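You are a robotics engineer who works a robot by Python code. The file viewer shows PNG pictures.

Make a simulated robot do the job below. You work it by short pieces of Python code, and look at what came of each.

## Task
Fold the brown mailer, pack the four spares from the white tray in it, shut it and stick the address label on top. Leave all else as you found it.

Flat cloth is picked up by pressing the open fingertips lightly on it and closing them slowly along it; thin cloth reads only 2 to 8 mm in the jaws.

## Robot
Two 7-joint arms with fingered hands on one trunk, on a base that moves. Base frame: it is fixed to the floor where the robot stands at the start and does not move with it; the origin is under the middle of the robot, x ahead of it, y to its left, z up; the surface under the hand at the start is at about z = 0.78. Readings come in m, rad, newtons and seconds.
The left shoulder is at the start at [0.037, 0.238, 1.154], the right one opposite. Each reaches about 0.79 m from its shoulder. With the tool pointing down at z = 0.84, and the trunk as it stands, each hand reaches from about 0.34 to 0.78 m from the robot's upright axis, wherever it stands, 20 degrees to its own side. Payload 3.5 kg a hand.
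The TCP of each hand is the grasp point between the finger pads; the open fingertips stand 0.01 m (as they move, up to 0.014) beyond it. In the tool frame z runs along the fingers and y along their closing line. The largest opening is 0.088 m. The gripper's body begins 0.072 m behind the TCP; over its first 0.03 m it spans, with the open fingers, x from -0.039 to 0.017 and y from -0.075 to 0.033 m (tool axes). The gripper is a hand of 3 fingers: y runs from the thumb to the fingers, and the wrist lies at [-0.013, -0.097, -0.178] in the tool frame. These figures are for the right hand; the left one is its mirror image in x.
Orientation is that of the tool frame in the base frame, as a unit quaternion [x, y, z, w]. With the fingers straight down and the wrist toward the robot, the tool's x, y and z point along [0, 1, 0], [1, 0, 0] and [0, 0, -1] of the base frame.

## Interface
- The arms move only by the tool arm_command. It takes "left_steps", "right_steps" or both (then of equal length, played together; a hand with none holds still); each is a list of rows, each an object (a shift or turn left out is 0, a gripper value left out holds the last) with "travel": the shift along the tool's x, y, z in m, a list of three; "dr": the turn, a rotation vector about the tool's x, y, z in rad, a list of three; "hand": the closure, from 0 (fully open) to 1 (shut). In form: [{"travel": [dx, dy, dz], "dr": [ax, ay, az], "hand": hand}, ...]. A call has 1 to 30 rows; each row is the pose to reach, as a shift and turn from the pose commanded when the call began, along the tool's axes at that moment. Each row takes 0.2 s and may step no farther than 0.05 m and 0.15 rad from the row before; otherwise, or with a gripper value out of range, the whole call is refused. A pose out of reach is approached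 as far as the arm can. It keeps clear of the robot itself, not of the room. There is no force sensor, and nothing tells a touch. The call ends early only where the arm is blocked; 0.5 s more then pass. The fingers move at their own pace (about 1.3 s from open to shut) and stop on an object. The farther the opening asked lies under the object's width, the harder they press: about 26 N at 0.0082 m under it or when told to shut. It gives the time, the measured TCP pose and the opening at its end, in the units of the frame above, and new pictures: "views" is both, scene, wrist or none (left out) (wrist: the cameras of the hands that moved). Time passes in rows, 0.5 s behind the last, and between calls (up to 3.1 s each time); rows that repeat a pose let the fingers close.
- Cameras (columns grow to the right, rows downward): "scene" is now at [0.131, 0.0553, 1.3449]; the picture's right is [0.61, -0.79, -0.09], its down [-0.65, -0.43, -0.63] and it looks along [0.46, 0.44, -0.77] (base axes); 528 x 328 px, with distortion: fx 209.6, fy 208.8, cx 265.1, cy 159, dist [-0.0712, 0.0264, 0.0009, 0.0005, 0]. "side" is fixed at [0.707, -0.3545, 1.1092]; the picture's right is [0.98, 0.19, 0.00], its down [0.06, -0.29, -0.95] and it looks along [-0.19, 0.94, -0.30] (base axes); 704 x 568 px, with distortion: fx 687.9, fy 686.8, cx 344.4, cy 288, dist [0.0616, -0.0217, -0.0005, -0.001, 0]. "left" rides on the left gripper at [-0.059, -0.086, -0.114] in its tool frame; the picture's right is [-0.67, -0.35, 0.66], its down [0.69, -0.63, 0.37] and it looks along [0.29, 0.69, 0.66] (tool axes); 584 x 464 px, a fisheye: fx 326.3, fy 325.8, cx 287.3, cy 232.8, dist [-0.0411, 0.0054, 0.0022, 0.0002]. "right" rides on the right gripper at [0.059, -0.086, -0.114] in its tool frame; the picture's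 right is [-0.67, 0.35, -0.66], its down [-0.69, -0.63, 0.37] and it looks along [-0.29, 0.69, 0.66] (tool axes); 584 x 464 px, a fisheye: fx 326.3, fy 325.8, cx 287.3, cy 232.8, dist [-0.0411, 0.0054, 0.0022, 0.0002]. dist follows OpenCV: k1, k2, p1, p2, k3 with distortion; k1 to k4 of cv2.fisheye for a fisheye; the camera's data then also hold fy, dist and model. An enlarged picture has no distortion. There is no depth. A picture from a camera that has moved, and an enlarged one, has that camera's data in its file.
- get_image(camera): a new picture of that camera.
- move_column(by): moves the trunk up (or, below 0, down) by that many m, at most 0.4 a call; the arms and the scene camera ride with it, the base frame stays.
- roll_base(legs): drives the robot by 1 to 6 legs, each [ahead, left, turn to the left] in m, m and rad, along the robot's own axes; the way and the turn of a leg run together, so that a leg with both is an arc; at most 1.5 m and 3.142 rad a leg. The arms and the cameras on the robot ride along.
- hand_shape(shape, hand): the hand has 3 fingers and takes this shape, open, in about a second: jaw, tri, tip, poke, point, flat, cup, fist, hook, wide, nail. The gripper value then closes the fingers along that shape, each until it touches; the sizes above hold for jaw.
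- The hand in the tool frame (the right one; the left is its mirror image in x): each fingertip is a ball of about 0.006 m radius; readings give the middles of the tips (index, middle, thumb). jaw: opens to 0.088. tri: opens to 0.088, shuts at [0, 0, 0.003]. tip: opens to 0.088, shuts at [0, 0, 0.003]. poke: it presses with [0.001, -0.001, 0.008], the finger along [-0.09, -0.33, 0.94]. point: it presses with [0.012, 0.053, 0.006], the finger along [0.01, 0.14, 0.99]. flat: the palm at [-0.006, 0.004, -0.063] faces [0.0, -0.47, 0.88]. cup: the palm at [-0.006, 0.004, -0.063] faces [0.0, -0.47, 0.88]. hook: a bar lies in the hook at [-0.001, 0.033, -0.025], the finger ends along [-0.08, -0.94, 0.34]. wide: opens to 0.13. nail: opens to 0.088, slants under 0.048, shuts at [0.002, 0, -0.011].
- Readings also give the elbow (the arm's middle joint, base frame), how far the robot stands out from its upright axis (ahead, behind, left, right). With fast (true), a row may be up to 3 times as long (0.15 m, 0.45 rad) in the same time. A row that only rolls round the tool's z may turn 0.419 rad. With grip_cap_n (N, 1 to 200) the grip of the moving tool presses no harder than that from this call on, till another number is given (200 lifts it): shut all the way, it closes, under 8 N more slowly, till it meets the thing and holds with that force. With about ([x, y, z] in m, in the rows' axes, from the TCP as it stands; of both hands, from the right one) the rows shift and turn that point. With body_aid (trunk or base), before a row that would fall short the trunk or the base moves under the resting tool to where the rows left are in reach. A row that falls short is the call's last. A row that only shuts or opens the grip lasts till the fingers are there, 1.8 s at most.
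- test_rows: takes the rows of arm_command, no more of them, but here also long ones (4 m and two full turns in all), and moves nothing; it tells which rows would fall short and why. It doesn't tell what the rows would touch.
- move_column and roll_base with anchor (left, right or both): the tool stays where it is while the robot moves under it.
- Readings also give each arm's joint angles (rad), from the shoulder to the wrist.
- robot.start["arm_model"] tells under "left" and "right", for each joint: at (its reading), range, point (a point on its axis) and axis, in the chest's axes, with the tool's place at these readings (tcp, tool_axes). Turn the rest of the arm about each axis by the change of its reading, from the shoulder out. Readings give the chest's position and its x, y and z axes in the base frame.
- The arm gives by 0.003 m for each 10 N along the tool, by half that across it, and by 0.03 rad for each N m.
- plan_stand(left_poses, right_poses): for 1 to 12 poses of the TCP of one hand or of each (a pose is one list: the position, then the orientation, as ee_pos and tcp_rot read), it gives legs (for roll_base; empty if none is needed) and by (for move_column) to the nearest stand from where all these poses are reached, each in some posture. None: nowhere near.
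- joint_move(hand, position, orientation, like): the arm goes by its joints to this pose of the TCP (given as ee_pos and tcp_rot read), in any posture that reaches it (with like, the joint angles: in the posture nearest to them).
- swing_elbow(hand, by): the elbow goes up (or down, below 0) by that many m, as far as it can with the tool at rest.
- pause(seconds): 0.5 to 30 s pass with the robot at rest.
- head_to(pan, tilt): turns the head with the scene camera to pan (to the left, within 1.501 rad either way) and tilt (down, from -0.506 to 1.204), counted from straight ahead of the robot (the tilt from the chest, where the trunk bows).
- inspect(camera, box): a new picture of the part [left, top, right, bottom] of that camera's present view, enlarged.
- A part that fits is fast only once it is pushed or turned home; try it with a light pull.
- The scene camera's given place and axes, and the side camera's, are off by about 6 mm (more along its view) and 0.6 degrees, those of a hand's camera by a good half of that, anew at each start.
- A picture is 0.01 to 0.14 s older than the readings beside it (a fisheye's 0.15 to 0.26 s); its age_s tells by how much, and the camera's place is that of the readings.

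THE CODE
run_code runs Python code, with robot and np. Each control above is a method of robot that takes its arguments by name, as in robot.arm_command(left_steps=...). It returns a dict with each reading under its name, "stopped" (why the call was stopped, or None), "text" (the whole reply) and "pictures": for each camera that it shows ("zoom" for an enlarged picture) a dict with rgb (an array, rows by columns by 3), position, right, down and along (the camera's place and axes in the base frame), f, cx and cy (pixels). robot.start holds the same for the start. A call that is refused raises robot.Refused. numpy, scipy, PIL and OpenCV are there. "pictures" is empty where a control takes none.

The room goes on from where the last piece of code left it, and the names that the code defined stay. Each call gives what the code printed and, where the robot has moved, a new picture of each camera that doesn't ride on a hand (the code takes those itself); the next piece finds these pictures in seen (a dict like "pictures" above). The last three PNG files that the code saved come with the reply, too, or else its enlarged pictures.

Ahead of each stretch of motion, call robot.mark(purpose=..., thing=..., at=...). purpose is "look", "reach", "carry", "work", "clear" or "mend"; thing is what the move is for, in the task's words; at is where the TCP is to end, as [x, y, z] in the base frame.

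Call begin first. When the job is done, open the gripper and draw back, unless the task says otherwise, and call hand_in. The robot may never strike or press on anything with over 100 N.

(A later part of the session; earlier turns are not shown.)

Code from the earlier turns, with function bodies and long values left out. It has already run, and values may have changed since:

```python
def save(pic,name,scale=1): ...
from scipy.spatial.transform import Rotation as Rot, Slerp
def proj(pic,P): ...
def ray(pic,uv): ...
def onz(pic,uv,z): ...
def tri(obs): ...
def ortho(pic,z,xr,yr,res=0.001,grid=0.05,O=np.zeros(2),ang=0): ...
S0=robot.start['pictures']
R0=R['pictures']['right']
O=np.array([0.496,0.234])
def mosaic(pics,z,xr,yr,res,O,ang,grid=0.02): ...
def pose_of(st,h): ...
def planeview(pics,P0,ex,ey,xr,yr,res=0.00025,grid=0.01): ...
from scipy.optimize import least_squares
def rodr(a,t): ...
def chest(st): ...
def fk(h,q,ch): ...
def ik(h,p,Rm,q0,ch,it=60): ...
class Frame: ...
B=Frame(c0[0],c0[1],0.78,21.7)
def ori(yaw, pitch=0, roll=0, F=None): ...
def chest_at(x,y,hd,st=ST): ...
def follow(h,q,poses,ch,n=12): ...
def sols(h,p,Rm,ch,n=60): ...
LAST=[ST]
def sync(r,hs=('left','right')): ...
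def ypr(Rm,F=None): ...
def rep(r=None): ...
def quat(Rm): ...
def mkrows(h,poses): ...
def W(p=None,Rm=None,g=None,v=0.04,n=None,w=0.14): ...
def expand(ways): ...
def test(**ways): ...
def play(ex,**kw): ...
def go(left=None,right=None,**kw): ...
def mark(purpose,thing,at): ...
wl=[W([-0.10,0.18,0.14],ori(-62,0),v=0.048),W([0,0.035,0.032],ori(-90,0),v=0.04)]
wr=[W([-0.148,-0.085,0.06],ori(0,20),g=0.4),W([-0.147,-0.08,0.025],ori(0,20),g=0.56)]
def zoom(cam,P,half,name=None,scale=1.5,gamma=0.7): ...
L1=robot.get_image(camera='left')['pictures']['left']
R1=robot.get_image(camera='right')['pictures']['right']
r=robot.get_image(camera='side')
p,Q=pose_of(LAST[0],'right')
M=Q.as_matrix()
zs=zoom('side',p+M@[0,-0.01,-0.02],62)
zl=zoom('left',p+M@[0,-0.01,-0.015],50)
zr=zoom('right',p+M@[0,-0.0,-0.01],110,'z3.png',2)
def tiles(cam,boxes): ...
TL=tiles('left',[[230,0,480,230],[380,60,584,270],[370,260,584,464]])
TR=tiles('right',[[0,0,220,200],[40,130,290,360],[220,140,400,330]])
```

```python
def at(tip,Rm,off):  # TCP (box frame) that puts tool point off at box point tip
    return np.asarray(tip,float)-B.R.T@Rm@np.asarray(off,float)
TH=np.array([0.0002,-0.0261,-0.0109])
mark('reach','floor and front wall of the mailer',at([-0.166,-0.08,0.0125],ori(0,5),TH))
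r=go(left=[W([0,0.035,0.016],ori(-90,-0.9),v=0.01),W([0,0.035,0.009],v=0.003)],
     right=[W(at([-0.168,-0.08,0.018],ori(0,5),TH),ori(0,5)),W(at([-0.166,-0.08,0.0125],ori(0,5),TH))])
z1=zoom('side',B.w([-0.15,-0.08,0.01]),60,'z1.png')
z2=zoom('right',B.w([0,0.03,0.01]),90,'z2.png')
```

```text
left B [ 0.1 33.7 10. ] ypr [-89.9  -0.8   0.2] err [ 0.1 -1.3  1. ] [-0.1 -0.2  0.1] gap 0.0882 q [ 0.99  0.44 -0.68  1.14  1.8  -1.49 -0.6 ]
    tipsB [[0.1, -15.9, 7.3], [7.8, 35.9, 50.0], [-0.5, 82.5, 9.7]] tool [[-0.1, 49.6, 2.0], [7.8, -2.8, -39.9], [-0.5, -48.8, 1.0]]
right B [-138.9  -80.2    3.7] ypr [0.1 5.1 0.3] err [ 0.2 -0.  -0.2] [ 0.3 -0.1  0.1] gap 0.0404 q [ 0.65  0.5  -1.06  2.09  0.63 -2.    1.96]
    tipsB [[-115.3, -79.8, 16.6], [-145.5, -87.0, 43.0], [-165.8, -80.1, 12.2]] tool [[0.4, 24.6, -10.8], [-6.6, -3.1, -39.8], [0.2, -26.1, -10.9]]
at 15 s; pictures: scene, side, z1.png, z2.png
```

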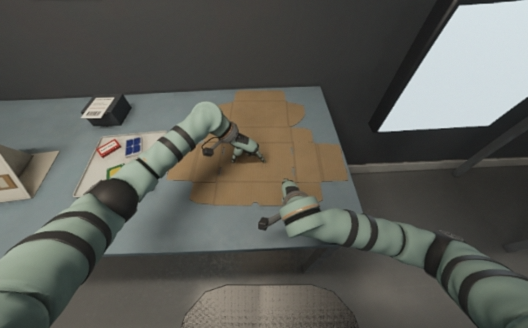

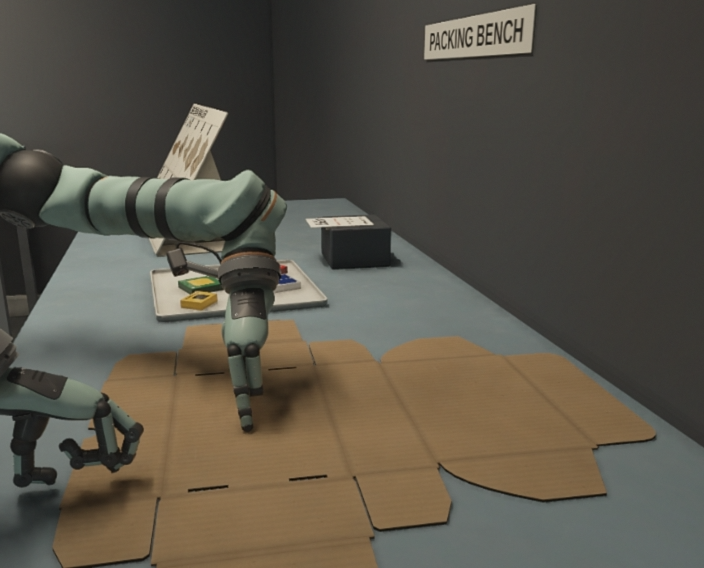

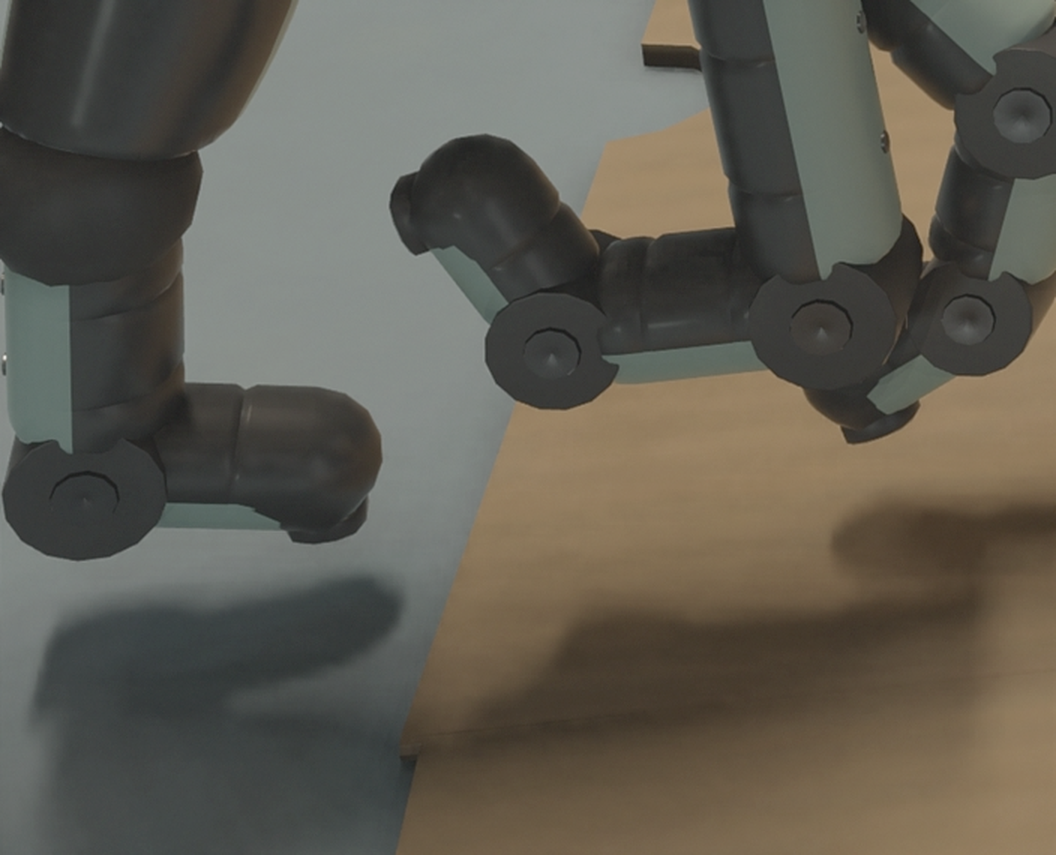

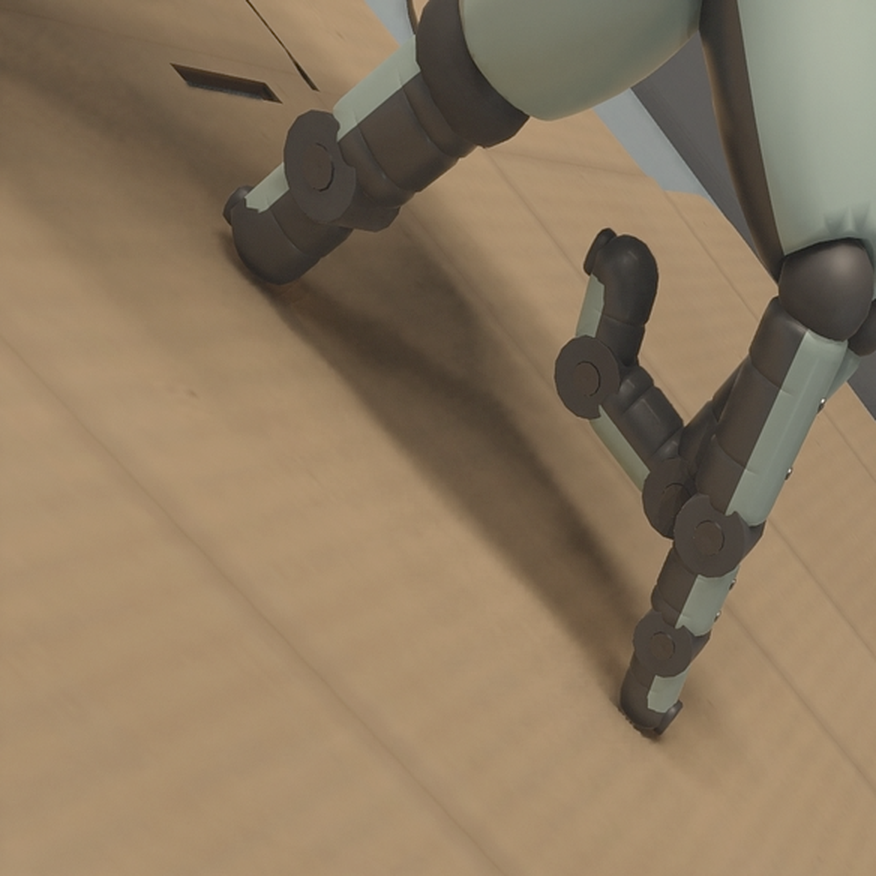

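```python
mark('work','front wall of the mailer',at([-0.155,-0.08,0.0068],ori(0,5),TH))
r=go(left=[W([0,0.035,0.0055],ori(-90,0.8),n=2)],
     right=[W(at([-0.164,-0.08,0.0068],ori(0,5),TH),ori(0,5),n=2),W(at([-0.155,-0.08,0.0068],ori(0,5),TH),v=0.003)])
z1=zoom('side',B.w([-0.15,-0.08,0.01]),60,'z1.png')
z2=zoom('right',B.w([-0.155,-0.08,0.005]),60,'z2.png')
z3=zoom('left',B.w([-0.155,-0.08,0.005]),50,'z3.png')
```

```text
left B [-1.4 33.1  9.6] ypr [-90.    0.4   0.2] err [-1.4 -1.9  4.1] [ 0.4 -0.2 -0. ] gap 0.0833 q [ 0.98  0.43 -0.67  1.13  1.81 -1.48 -0.63]
    tipsB [[-1.5, -16.5, 7.9], [6.3, 36.2, 49.5], [-1.3, 84.1, 8.4]] tool [[-0.1, 49.6, 2.0], [7.8, -2.8, -39.9], [0.1, -51.0, 0.9]]
right B [-128.   -80.3   -2.1] ypr [0.1 5.1 0.3] err [ 0.  -0.1 -0.3] [ 0.3 -0.1  0.1] gap 0.0404 q [ 0.67  0.51 -1.06  2.05  0.62 -1.94  1.93]
    tipsB [[-104.5, -80.0, 10.8], [-134.6, -87.1, 37.2], [-155.6, -80.1, 6.3]] tool [[0.4, 24.6, -10.8], [-6.6, -3.1, -39.8], [0.3, -26.7, -10.8]]
at 17 s; pictures: scene, side, z1.png, z2.png, z3.png
```

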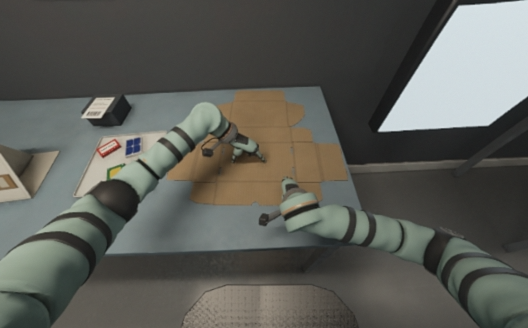

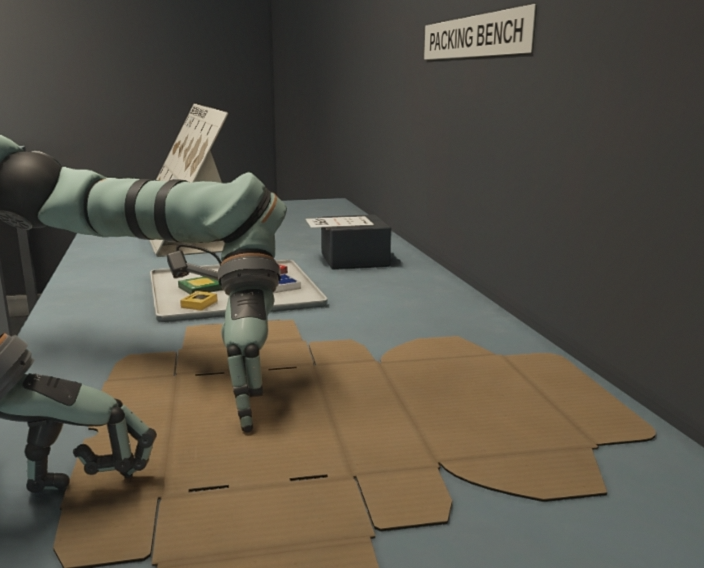

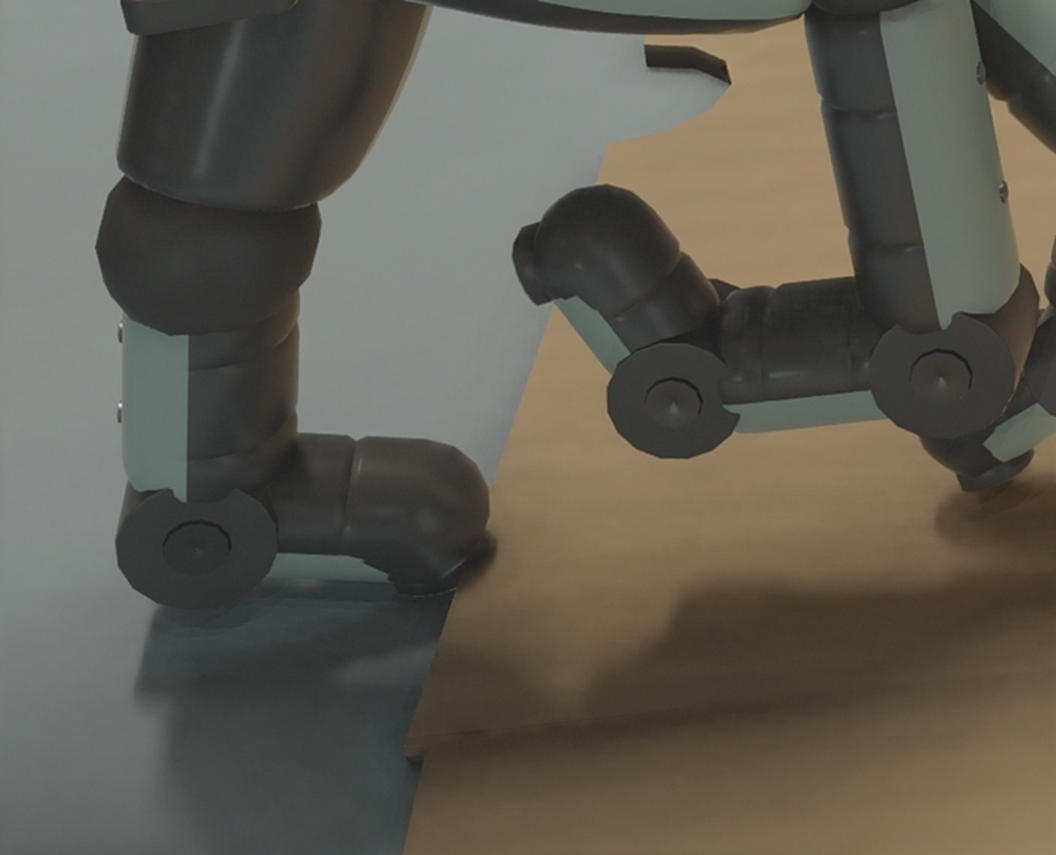

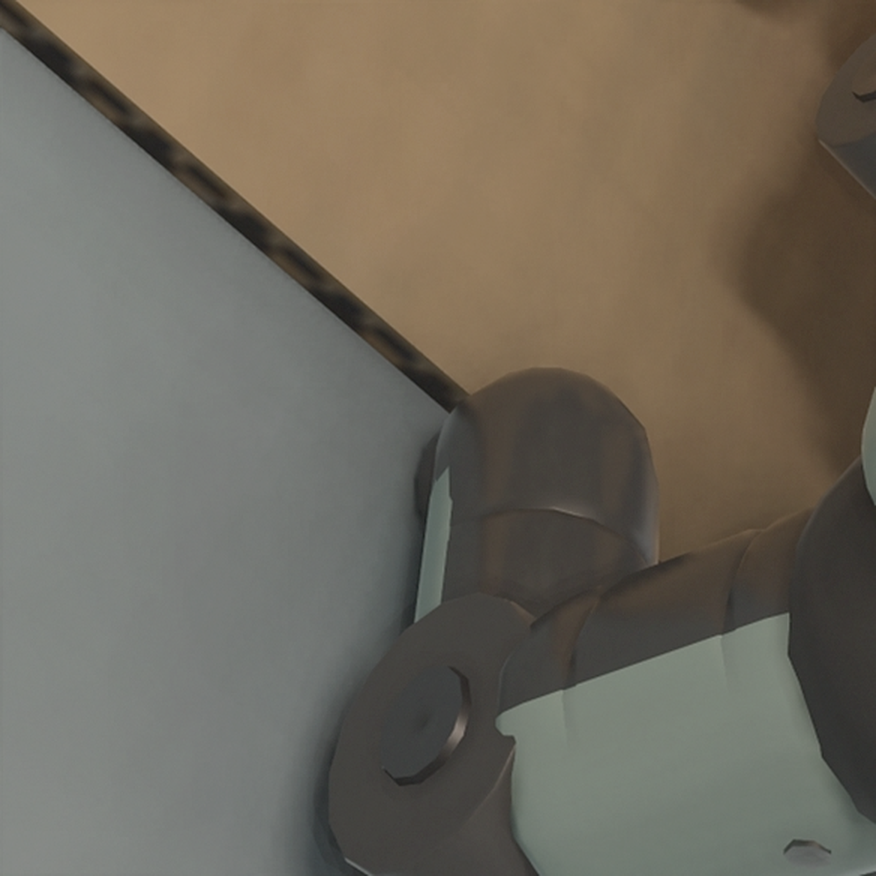

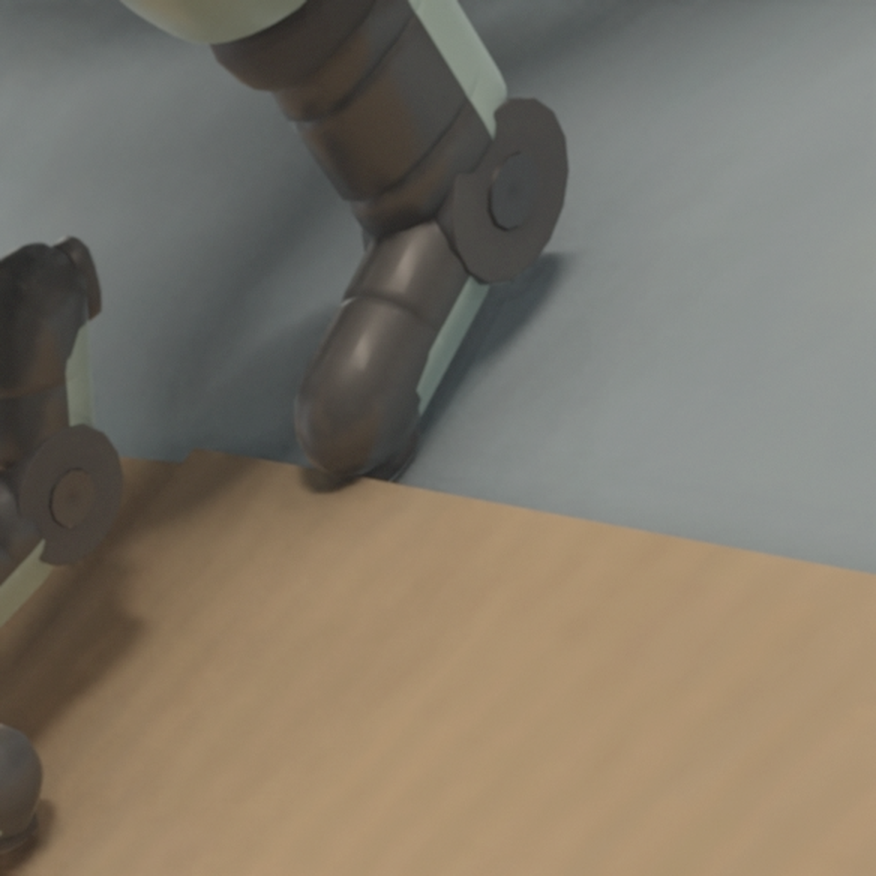

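```python
FO=Frame(O[0],O[1],0.783,21.0); FB=Frame(B.o[0],B.o[1],0.783,21.7)
def o_px(pic,c,r): return proj(pic,FO.w([0.42-r*0.0005,0.32-c*0.0005,0]))
def b_px(pic,c,r): return proj(pic,FB.w([0.1-r*0.0003,0.2-c*0.0003,0]))
OBS=[]
def add(cam,pic,f,d):
    for k,(c,r) in d.items(): OBS.append((cam,pic,k,f(pic,c,r),0.3))
add('side',S0['side'],o_px,{('sb',1):(422.5,761.5),('sf',1):(424.5,926),('sb',-1):(879.5,756.5),('sf',-1):(881,921.5),('d1',1):(292,294),('d2',1):(293,403),('d1',-1):(1001,285),('d2',-1):(1001,395),('eb',-1):(1031,563),('eb',1):(269,572),('ef',-1):(1036,1111),('ef',1):(274,1122),('ib',1):(96,704),('if',1):(99,991)})
add('right',R0,o_px,{('sb',1):(414,763.5),('sb',-1):(879,758),('sf',-1):(881,924.5),('d1',1):(285,295),('d2',1):(286,404),('d1',-1):(1002,282),('d2',-1):(1003,394),('eb',-1):(1033,560),('eb',1):(259,575),('ef',-1):(1039,1121),('ib',-1):(1215,690),('if',-1):(1218,984)})
add('scene',S0['scene'],o_px,{('sb',1):(414.5,755),('sf',1):(416,920.5),('sb',-1):(881,746),('sf',-1):(883,913.5),('d1',1):(285,283),('d2',1):(286,396),('d1',-1):(1004,267),('eb',1):(259,565),('eb',-1):(1035,551),('ef',1):(264,1118),('ef',-1):(1040,1107),('ib',1):(85,698),('if',1):(87,989),('ib',-1):(1217,678),('if',-1):(1219,972)})
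add('left',L1,b_px,{('sf',1):(271.5,453),('sf',-1):(1025,455),('n',1):(646,825),('sbe',1):(272,233)})
add('right',R1,b_px,{('sb',1):(276,196),('sf',1):(274,469),('sb',-1):(1049,189),('sf',-1):(1049,465),('n',1):(659,849)})
# fingertips
TIPOBS=[]
pr=B.w([-0.1456,-0.0825,0.026]); 
p,Q=p,Q  # pose at the plane views
TIPOBS.append(('side',zs,p+M@[0.0002,-0.0261,-0.0109],proj(zs,p+M@[0,-0.0305,-0.0085])))
TIPOBS.append(('left',zl,p+M@[0.0002,-0.0261,-0.0109],proj(zl,p+M@[0,-0.0218,-0.0078])))
TIPOBS.append(('left',zl,p+M@[0.0004,0.0246,-0.0108],proj(zl,p+M@[0,0.0272,-0.0062])))
TIPOBS.append(('right',zr,p+M@[0.0004,0.0246,-0.0108],np.array([697,398])/2))
pp,QQ=pose_of(LAST[0],'right'); MM=QQ.as_matrix(); tb=pp+MM@np.array(LAST[0]['right_fingertips'][2])
TIPOBS.append(('right',z2,tb,np.array([548,478])/1.5))
TIPOBS.append(('left',z3,tb,np.array([355,418])/1.5))
TIPOBS.append(('side',z1,tb,np.array([418,508])/1.5))
names=['sb','sf','d1','d2','eb','ef','ib','if','n','sbe']
P0=dict(sb=(0.041,0.1167),sf=(-0.041,0.1167),d1=(0.277,0.18),d2=(0.222,0.18),eb=(0.137,0.194),ef=(-0.137,0.194),ib=(0.073,0.283),n=(-0.155,0),sbe=(0.025,0.1167)); P0['if']=(-0.073,0.283)
CAMS=['side','scene','left','right']
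def corr(pic,c):
    A=np.stack([pic['right'],pic['down'],pic['along']],1); A2=A@Rot.from_rotvec(c[3:]).as_matrix()
    q=dict(pic); q['position']=pic['position']+A@c[:3]; q['right'],q['down'],q['along']=A2.T; return q
def unpack(x):
    C={c:x[6*i:6*i+6] for i,c in enumerate(CAMS)}; F=Frame(x[24],x[25],x[26],x[27])
    D={n:np.array(P0[n])+x[28+2*i:30+2*i] for i,n in enumerate(names)}
    D['sf']=D['sb']*[-1,1]; D['ef']=D['eb']*[-1,1]; D['if']=D['ib']*[-1,1]; D['n'][1]=0; D['sbe']=D['sb']-[0.016,0]
    return C,F,D
def res(x):
    C,F,D=unpack(x); out=[]
    for cam,pic,(k,s),uv,sg in OBS: out+=list((proj(corr(pic,C[cam]),F.w([D[k][0],s*D[k][1],0]))-uv)/0.5)
    for cam,pic,P,uv in TIPOBS:
        out+=list((proj(corr(pic,C[cam]),P)-uv)/(pic['f']*0.0007/np.linalg.norm(P-pic['position'])))
    for c in CAMS:
        k=1 if c in('side','scene') else 0.55
        out+=list(C[c][:3]/(0.005*k))+list(C[c][3:]/(0.007*k))
    out+=list(x[28:]/0.01)+[(x[26]-0.782)/0.001]
    return np.array(out)
x0=np.r_[np.zeros(24),B.o[0],B.o[1],0.782,21.7,np.zeros(20)]
s=least_squares(res,x0,loss='soft_l1'); CAL,F,D=unpack(s.x)
print(np.round(res(s.x),1)); print({c:(np.round(CAL[c][:3]*1000,1),np.round(np.degrees(CAL[c][3:]),2)) for c in CAMS}); print(B.b(F.o),F.deg,{k:np.round(v*1000,1) for k,v in D.items()})
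```

```text
[-0.2  0.1 -0.3 -0.   0.  -0.   0.1  0.1  0.   0.2 -0.4  0.5  0.  -0.1
  0.2  0.2  0.1 -0.4 -0.1 -0.1 -1.3  0.3  2.1 -0.2 -0.  -0.2 -0.3 -0.3
 -0.4 -0.1 -0.5 -0.8 -1.1 -0.4 -0.3  0.1 -0.5  0.3 -0.1 -0.2 -0.1 -1.
 -0.6  0.3  0.6 -0.7  0.2 -2.2 -0.4 -0.1  0.2 -0.2  0.4  0.   0.3  0.3
 -0.2  0.2 -0.3  0.2 -0.2 -0.1  0.1 -0.4  0.3  0.1  0.2 -0.2 -0.  -0.3
  0.1 -0.1  0.1  0.  -0.4 -0.  -0.2 -0.1 -0.3  0.1 -0.  -0.  -0.1  0.5
  0.5 -0.3  0.1 -0.1  0.2 -0.3  0.7  2.2 -0.2  2.2  2.3  0.8  2.5  1.
 -0.2 -0.4  0.2  0.1  0.2 -0.2 -1.2 -2.6  0.5  0.4 -1.  -0.2 -0.1  7.2
  2.7 -0.1  0.1 -0.5 -0.5  0.3  0.7  0.2 -0.5  0.1  0.2  0.5 -0.7  1.1
  0.1  0.1 -2.2  0.8  0.5 -0.  -1.3 -1.   0.5  1.1 -0.7  2.6  0.1 -0.
 -0.  -0.   0.3  0.1  0.2  0.   0.2  0.  -0.  -0.   0.   0.1  0.   0.
 -0.2  0.   0.   0.   0.5]
{'side': (array([ 0.7, -2.3, -2.5]), array([0.14, 0.29, 0.08])), 'scene': (array([-2.4,  0.3,  0.8]), array([ 0.22, -0.29,  0.46])), 'left': (array([ 0.4,  0.3, -6.1]), array([ 0.17,  0.1 , -0.  ])), 'right': (array([-3.6, -2.7,  1.4]), array([ 0.24, -0.15,  0.58]))}
[0.00388508 0.00628472 0.00252615] 21.32955320991992 {'sb': array([ 41.8, 116.4]), 'sf': array([-41.8, 116.4]), 'd1': array([280.3, 180.6]), 'd2': array([224.4, 180.2]), 'eb': array([139.1, 194.2]), 'ef': array([-139.1,  194.2]), 'ib': array([ 73.1, 283.6]), 'if': array([-73.1, 283.6]), 'n': array([-156.5,    0. ]), 'sbe': array([ 25.8, 116.4])}
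at 17 s; pictures: none, as the robot has not moved
```

```python
R13=ori(0,13)
mark('work','front wall of the mailer',at([-0.150,-0.08,0.017],R13,TH))
r=go(right=[W(at([-0.156,-0.08,0.0068],R13,TH),R13,n=2),W(at([-0.1515,-0.08,0.0068],R13,TH),n=2)])
z1=zoom('side',B.w([-0.15,-0.08,0.01]),60,'z1.png')
r=go(right=[W(at([-0.150,-0.08,0.017],R13,TH),v=0.0026)])
z2=zoom('side',B.w([-0.15,-0.08,0.01]),60,'z2.png')
z3=zoom('right',B.w([-0.152,-0.07,0.01]),70,'z3.png')
```

```text
left B [-1.1 33.5  9.8] ypr [-89.9   0.4   0. ] err [-1.1 -1.5  4.3] [ 0.4 -0.   0.1] gap 0.0767 q [ 0.98  0.43 -0.67  1.13  1.81 -1.48 -0.63]
    tipsB [[-1.2, -16.0, 7.5], [6.7, 36.5, 49.7], [-1.2, 83.7, 8.0]] tool [[-0.2, 49.5, 2.6], [7.8, -2.8, -39.9], [-0.1, -50.2, 1.5]]
right B [-125.4  -80.3    2.1] ypr [ 0.2 12.9 -0. ] err [-1.8 -0.1  0. ] [-0.   0.1  0.2] gap 0.0411 q [ 0.66  0.53 -1.14  2.07  0.44 -1.91  1.98]
    tipsB [[-103.9, -79.8, 18.1], [-137.3, -86.9, 40.2], [-153.3, -80.8, 8.1]] tool [[0.4, 24.6, -10.8], [-6.6, -3.1, -39.8], [-0.4, -25.8, -12.1]]
left B [-0.2 32.8  9.6] ypr [-90.    1.1   0.1] err [-0.2 -2.2  4.1] [-0.3 -0.1 -0. ] gap 0.072 q [ 0.98  0.43 -0.66  1.13  1.82 -1.48 -0.64]
    tipsB [[-0.8, -8.8, 6.3], [7.5, 36.4, 49.5], [-1.5, 80.5, 8.7]] tool [[-0.5, 41.6, 4.1], [7.8, -2.8, -39.9], [-1.3, -47.7, 0.0]]
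right B [-122.   -80.2   10.2] ypr [ 0.1 12.9 -0. ] err [ 0.2  0.  -2.1] [-0.   0.1  0.1] gap 0.0396 q [ 0.66  0.52 -1.12  2.08  0.46 -1.93  1.97]
    tipsB [[-100.4, -79.7, 26.2], [-133.8, -86.8, 48.3], [-149.4, -79.7, 15.1]] tool [[0.4, 24.6, -10.8], [-6.6, -3.1, -39.8], [0.5, -25.7, -10.9]]
at 21 s; pictures: scene, side, z1.png, z2.png, z3.png
```

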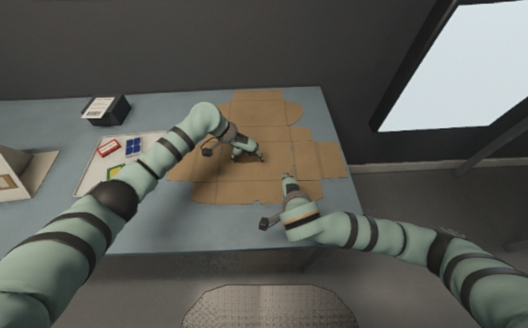

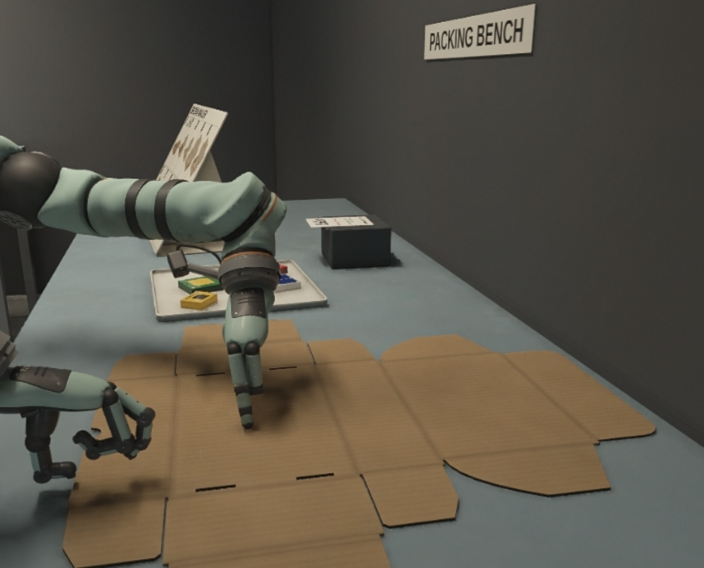

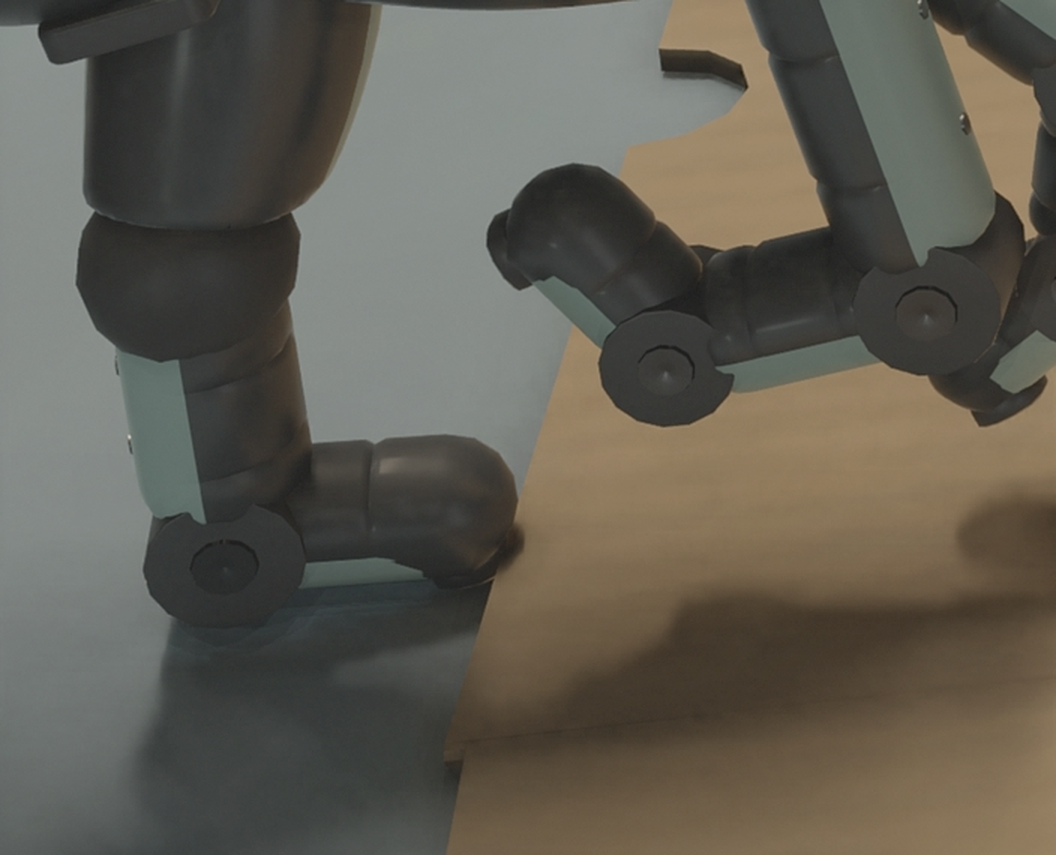

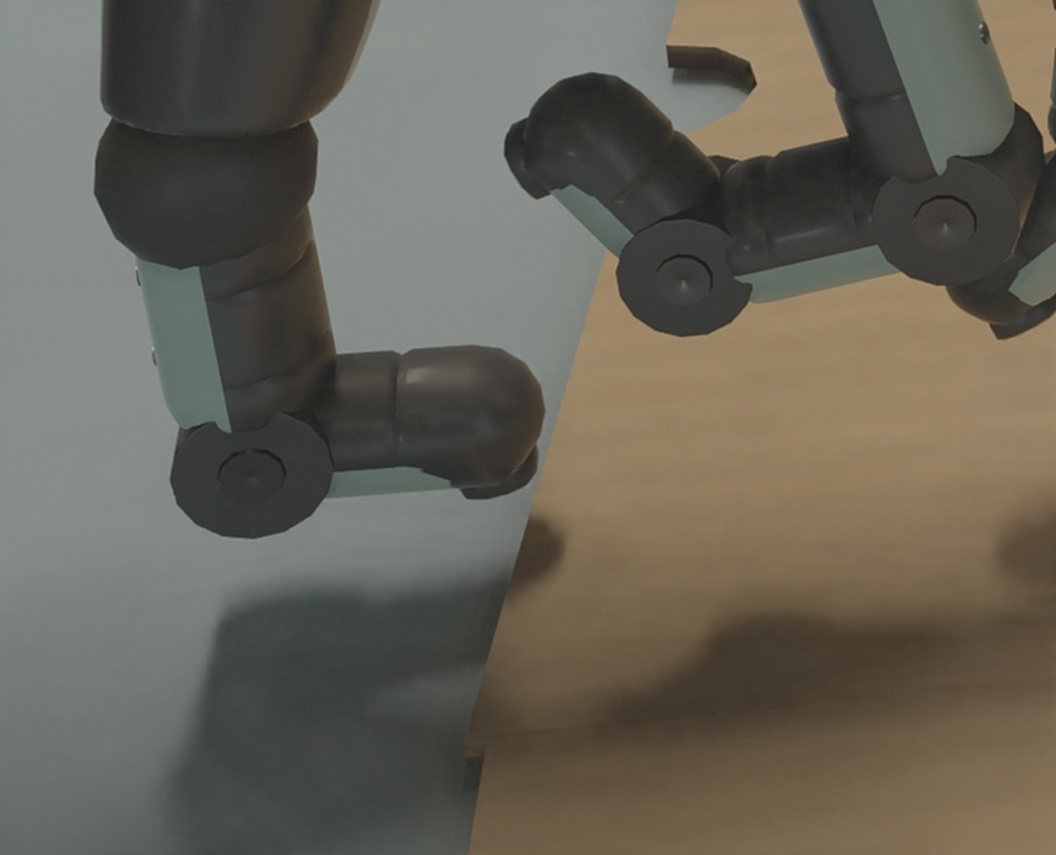

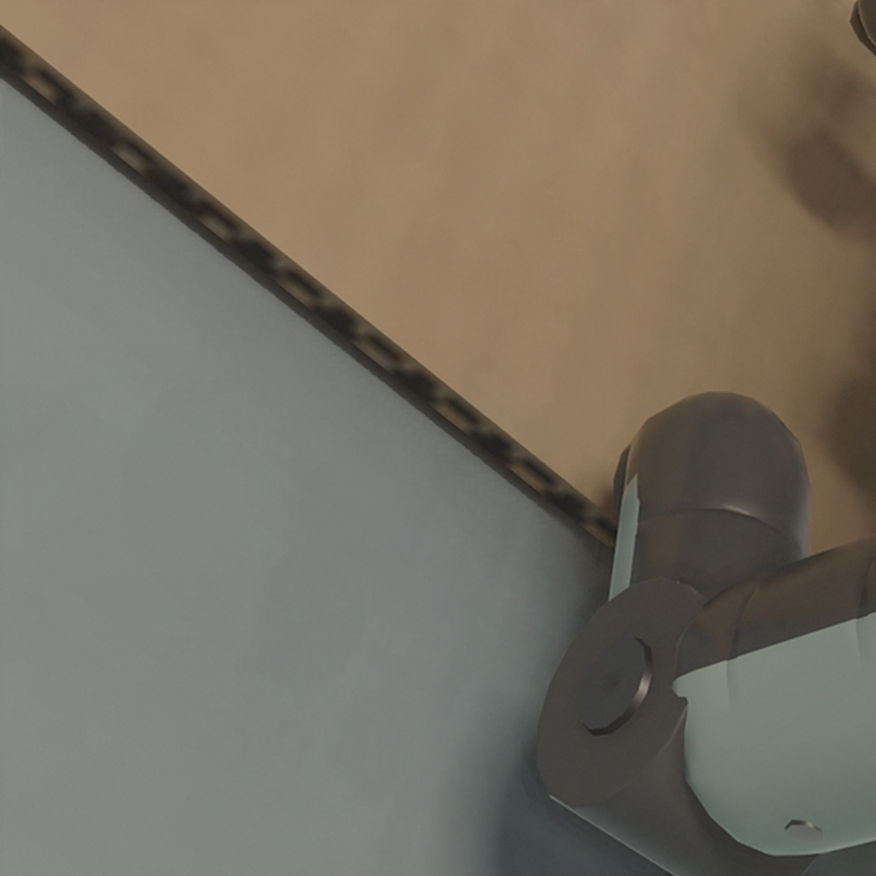

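```python
def cget(cam): return corr(robot.get_image(camera=cam)['pictures'][cam],CAL[cam])
def czoom(cam,box): return corr(robot.inspect(camera=cam,box=box)['pictures']['zoom'],CAL[cam])
B0=Frame(B.o[0],B.o[1],0.779,21.7)
sc=cget('scene'); T=[czoom('scene',b) for b in ([150,80,380,270],)]
mosaic([corr(S0['scene'],CAL['scene'])],0.779,(-0.34,0.46),(-0.42,0.72),0.001,B0.o[:2],np.radians(B0.deg),0.05).save('o1.png')
mosaic([sc]+T,0.779,(-0.34,0.46),(-0.42,0.42),0.0007,B0.o[:2],np.radians(B0.deg),0.02).save('o2.png')
```

```text
at 23 s; pictures: o1.png, o2.png
```

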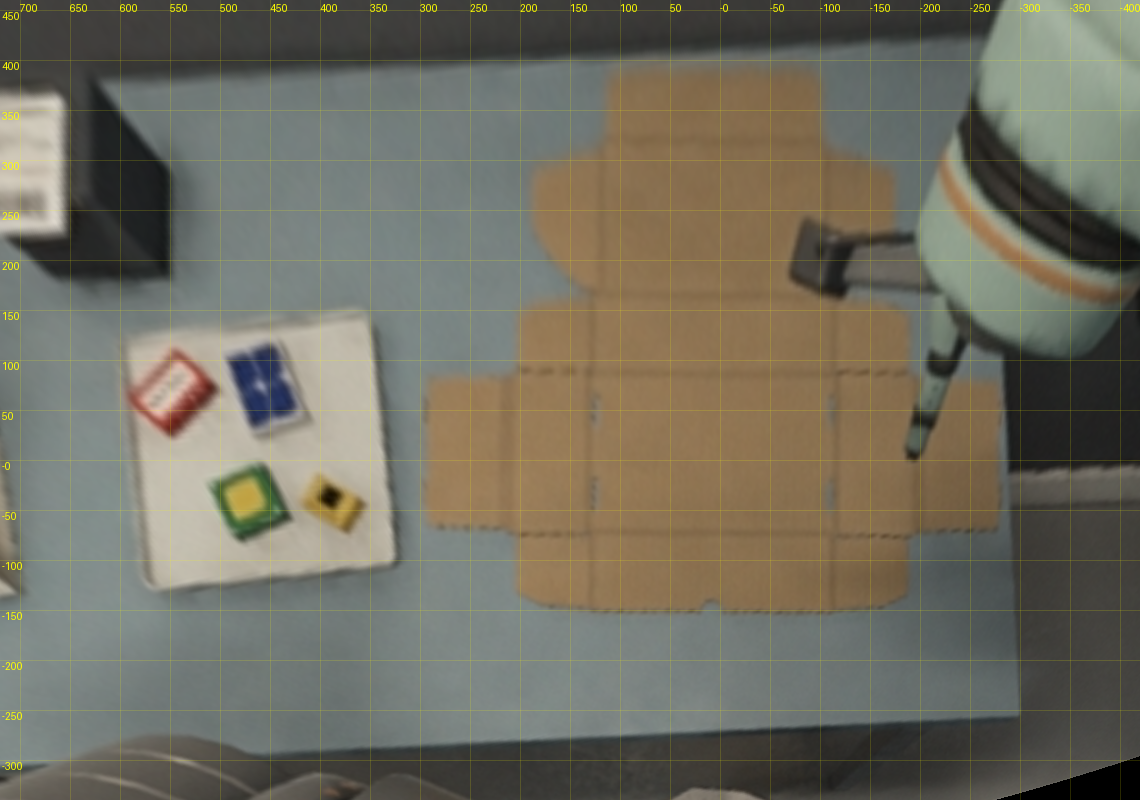

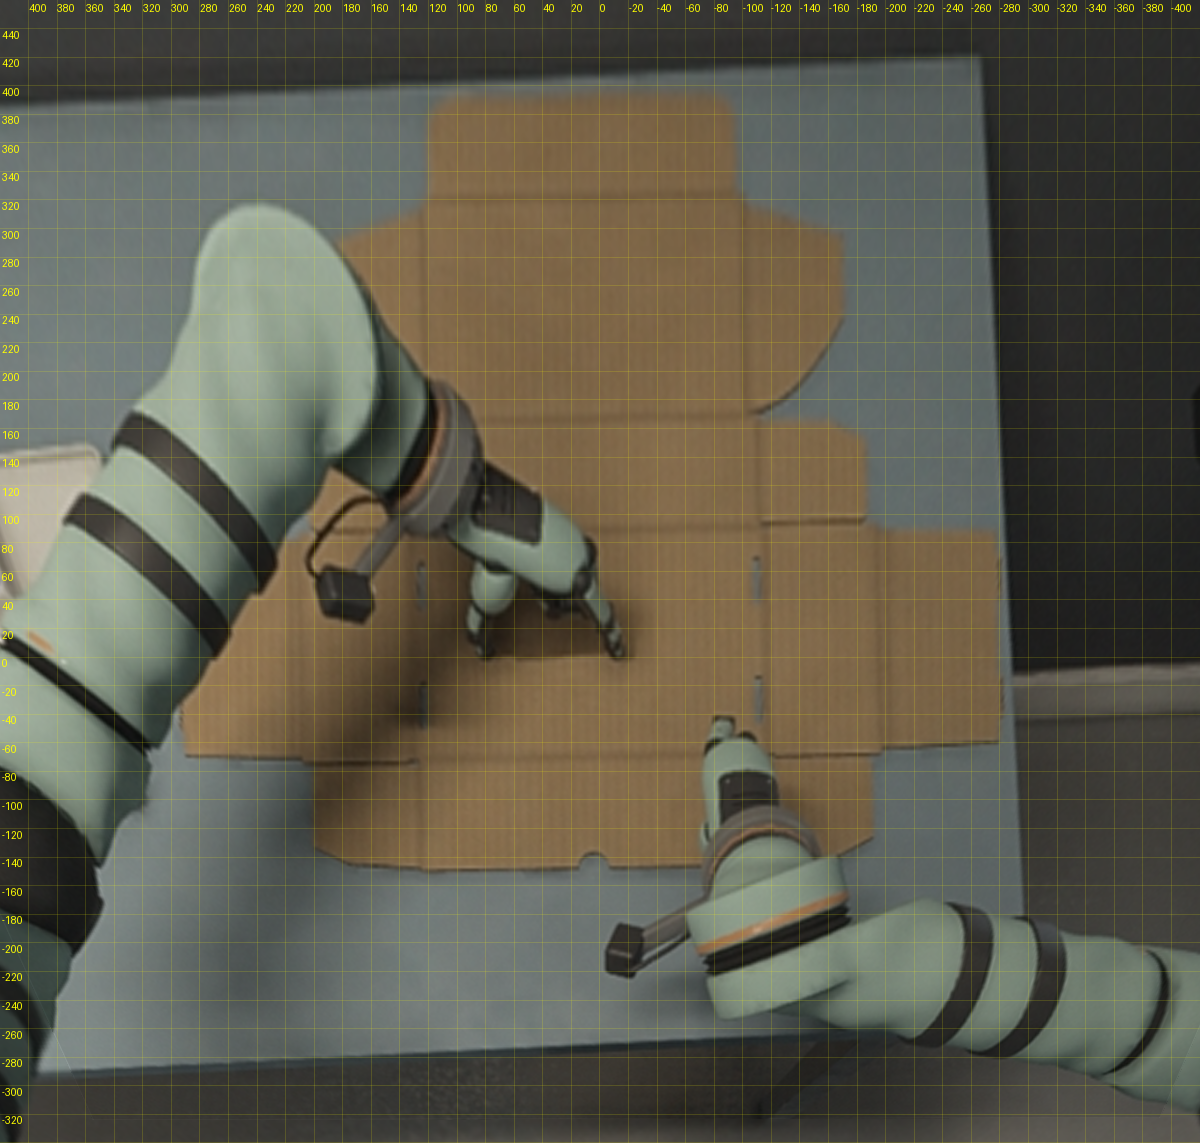

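```python
cw=B0.w([-0.257,-0.299,0]); TB=Frame(cw[0],cw[1],0.779,24.7)
P,e=tri([(sc,(378,131)),(corr(R0,CAL['right']),(345,247.5))]); print('softbox corner',TB.b(P),e)
for uv in [(268,286),(355,296),(185,310)]:
    print([np.round(TB.b(onz(sc,uv,z)),2) for z in (0.1,0.2,0.3)])
print('leg foot',TB.b(onz(sc,(300,272),0)),'robot',TB.b([0,0,0]))
a=robot.inspect(camera='scene',box=[270,130,528,328]); save(a['pictures']['zoom'],'z1.png',2.2)
```

```text
softbox corner [ 0.38498266 -0.15710709  0.00878664] [0.002, 0.002]
[array([-0.03,  0.27, -0.68]), array([-0.04,  0.27, -0.58]), array([-0.05,  0.27, -0.48])]
[array([-0.1 , -0.16, -0.68]), array([-0.1 , -0.13, -0.58]), array([-0.11, -0.09, -0.48])]
[array([-0.12,  0.69, -0.68]), array([-0.12,  0.65, -0.58]), array([-0.12,  0.62, -0.48])]
leg foot [ 0.03685238  0.0826726  -0.779     ] robot [-0.27534762  0.28377044 -0.779     ]
at 25 s; pictures: z1.png
```

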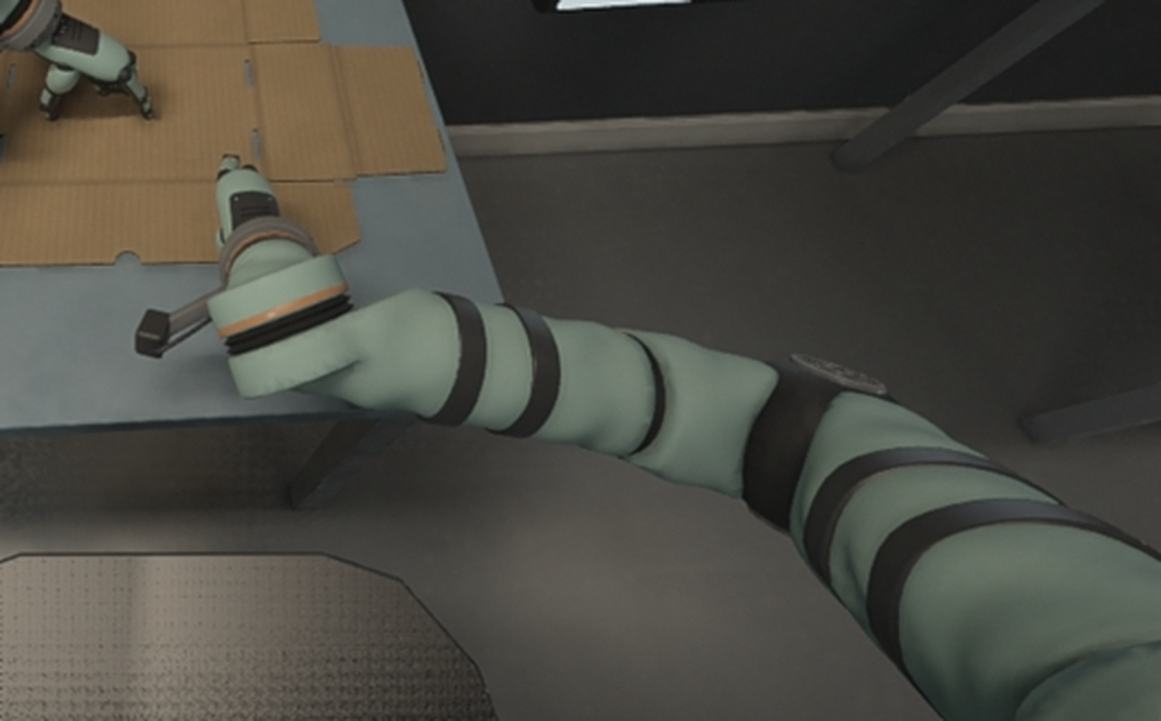

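```python
R0c=corr(R0,CAL['right']); L1c=corr(L1,CAL['left']); R1c=corr(R1,CAL['right'])
P,e=tri([(sc,(459,8)),(R0c,(528.5,141.5))]); print('top-left',TB.b(P),e)
P,e=tri([(sc,(459,8)),(R1c,(568,217))]); print('top-left',TB.b(P),e)
def onx(pic,uv,x):
    o=TB.b(pic['position']); d=ray(pic,uv)@TB.R; return o+d*(x-o[0])/d[0]
for pic,uv in [(sc,(378,131)),(sc,(459,8)),(R0c,(345,247.5)),(R0c,(528.5,141.5)),(L1c,(60.5,62)),(L1c,(160,127.5)),(L1c,(0,95))]: print(np.round(onx(pic,uv,0.69),2))
a=robot.inspect(camera='scene',box=[320,0,528,200]); save(a['pictures']['zoom'],'z1.png',2.2)
print(TB.b(onz(sc,(462,165),0)),TB.b(onz(sc,(500,225),0)))
```

```text
top-left [ 0.478979   -0.2551836   0.37019431] [0.0023, 0.0023]
top-left [ 0.48093283 -0.25874185  0.3680788 ] [0.0006, 0.0006]
[ 0.69 -0.42 -0.32]
[ 0.69 -0.44  0.3 ]
[ 0.69 -0.6  -0.34]
[ 0.69 -0.54  0.4 ]
[ 0.69 -1.64  0.5 ]
[ 0.69 -1.49 -0.29]
[ 0.69 -0.74  0.52]
[ 0.70910646 -1.32986969 -0.779     ] [ 0.22798187 -1.2808843  -0.779     ]
at 27 s; pictures: z1.png
```

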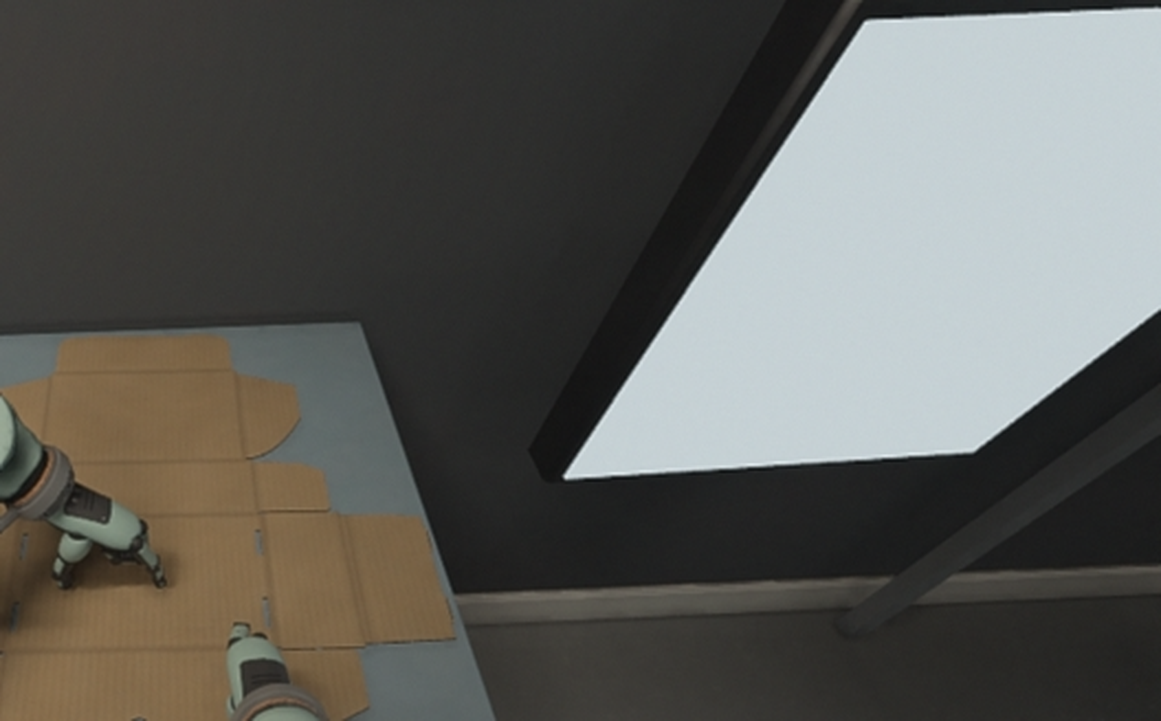

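```python
zz=corr(a['pictures']['zoom'],CAL['scene'])
P,e=tri([(zz,(975/2.2,451/2.2)),(L1c,(160,127.5))]); print('low-right',TB.b(P),e)
P,e=tri([(zz,(865/2.2,20/2.2)),(L1c,(0,95))]); print('top-left',TB.b(P),e)
print(onx(zz,(564/2.2,478/2.2),0.48),onx(zz,(530/2.2,448/2.2),0.53))
print('side cam',TB.b(S0['side']['position']))
```

```text
low-right [ 0.52808265 -0.8364543  -0.13459887] [0.0024, 0.0024]
top-left [ 0.49686301 -0.26945553  0.3672056 ] [0.0014, 0.0014]
[ 0.48       -0.2398412  -0.09790045] [ 0.53       -0.21225297 -0.09287923]
side cam [ 0.21883378 -0.33372773  0.3302    ]
at 27 s; pictures: none, as the robot has not moved
```

```python
mark('mend','brown mailer: side-step to slide it over the bench edge',[0,0.035,0.008])
r=go(left=[W([0,0.034,0.008],n=2)],right=[W([-0.14,-0.08,0.06],ori(0,20))])
r=robot.roll_base(legs=[[0.0,-0.185,0.039]],anchor='left'); LAST[0]=r; sync(r,('right',)); rep(r); print(r['robot x, y, heading'],TB.b(r['robot x, y, heading'][:2]+[0]),r['clock'])
```

```text
left B [-0.6 32.  11.8] ypr [-90.    1.2   0.1] err [-0.6 -2.   3.8] [-0.4 -0.1 -0. ] gap 0.0716 q [ 0.98  0.43 -0.66  1.13  1.82 -1.48 -0.63]
    tipsB [[-0.5, -8.2, 8.8], [7.1, 35.6, 51.6], [-5.0, 78.7, 9.6]] tool [[0.1, 40.1, 3.8], [7.8, -2.8, -39.9], [-4.4, -46.7, 1.2]]
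right B [-140.6  -81.1   60.6] ypr [-0.1 19.8  0.2] err [-0.6 -1.1  0.6] [ 0.2  0.2 -0.1] gap 0.0396 q [ 0.63  0.5  -1.11  2.25  0.41 -2.12  2.01]
    tipsB [[-121.1, -80.8, 79.1], [-157.0, -87.8, 97.0], [-168.5, -80.6, 62.2]] tool [[0.4, 24.6, -10.8], [-6.6, -3.1, -39.8], [0.5, -25.7, -10.9]]
left B [-0.1 34.6 11. ] ypr [-89.9   1.   -0.1] err [-0.1  0.6  3. ] [-0.2  0.1  0.1] gap 0.0734 q [ 0.89  0.68 -0.53  1.06  2.07 -1.69 -0.88]
    tipsB [[-1.0, -7.0, 8.5], [7.8, 38.1, 50.8], [-0.4, 85.0, 9.2]] tool [[-1.0, 41.5, 3.3], [7.8, -2.8, -39.9], [-0.2, -50.4, 0.9]]
right B [-134.2 -248.4   60.7] ypr [ 2.1 19.8 -0. ] err [0. 0. 0.] [0. 0. 0.] gap 0.0396 q [ 0.63  0.5  -1.11  2.24  0.41 -2.12  2.01]
    tipsB [[-114.8, -247.3, 79.2], [-150.4, -255.5, 97.1], [-162.1, -248.9, 62.2]] tool [[0.4, 24.6, -10.8], [-6.6, -3.1, -39.8], [0.5, -25.7, -10.9]]
[0.0724, -0.166, 0.424] [-0.27893757  0.10270451 -0.779     ] 32.5
at 33 s; pictures: scene, side
```

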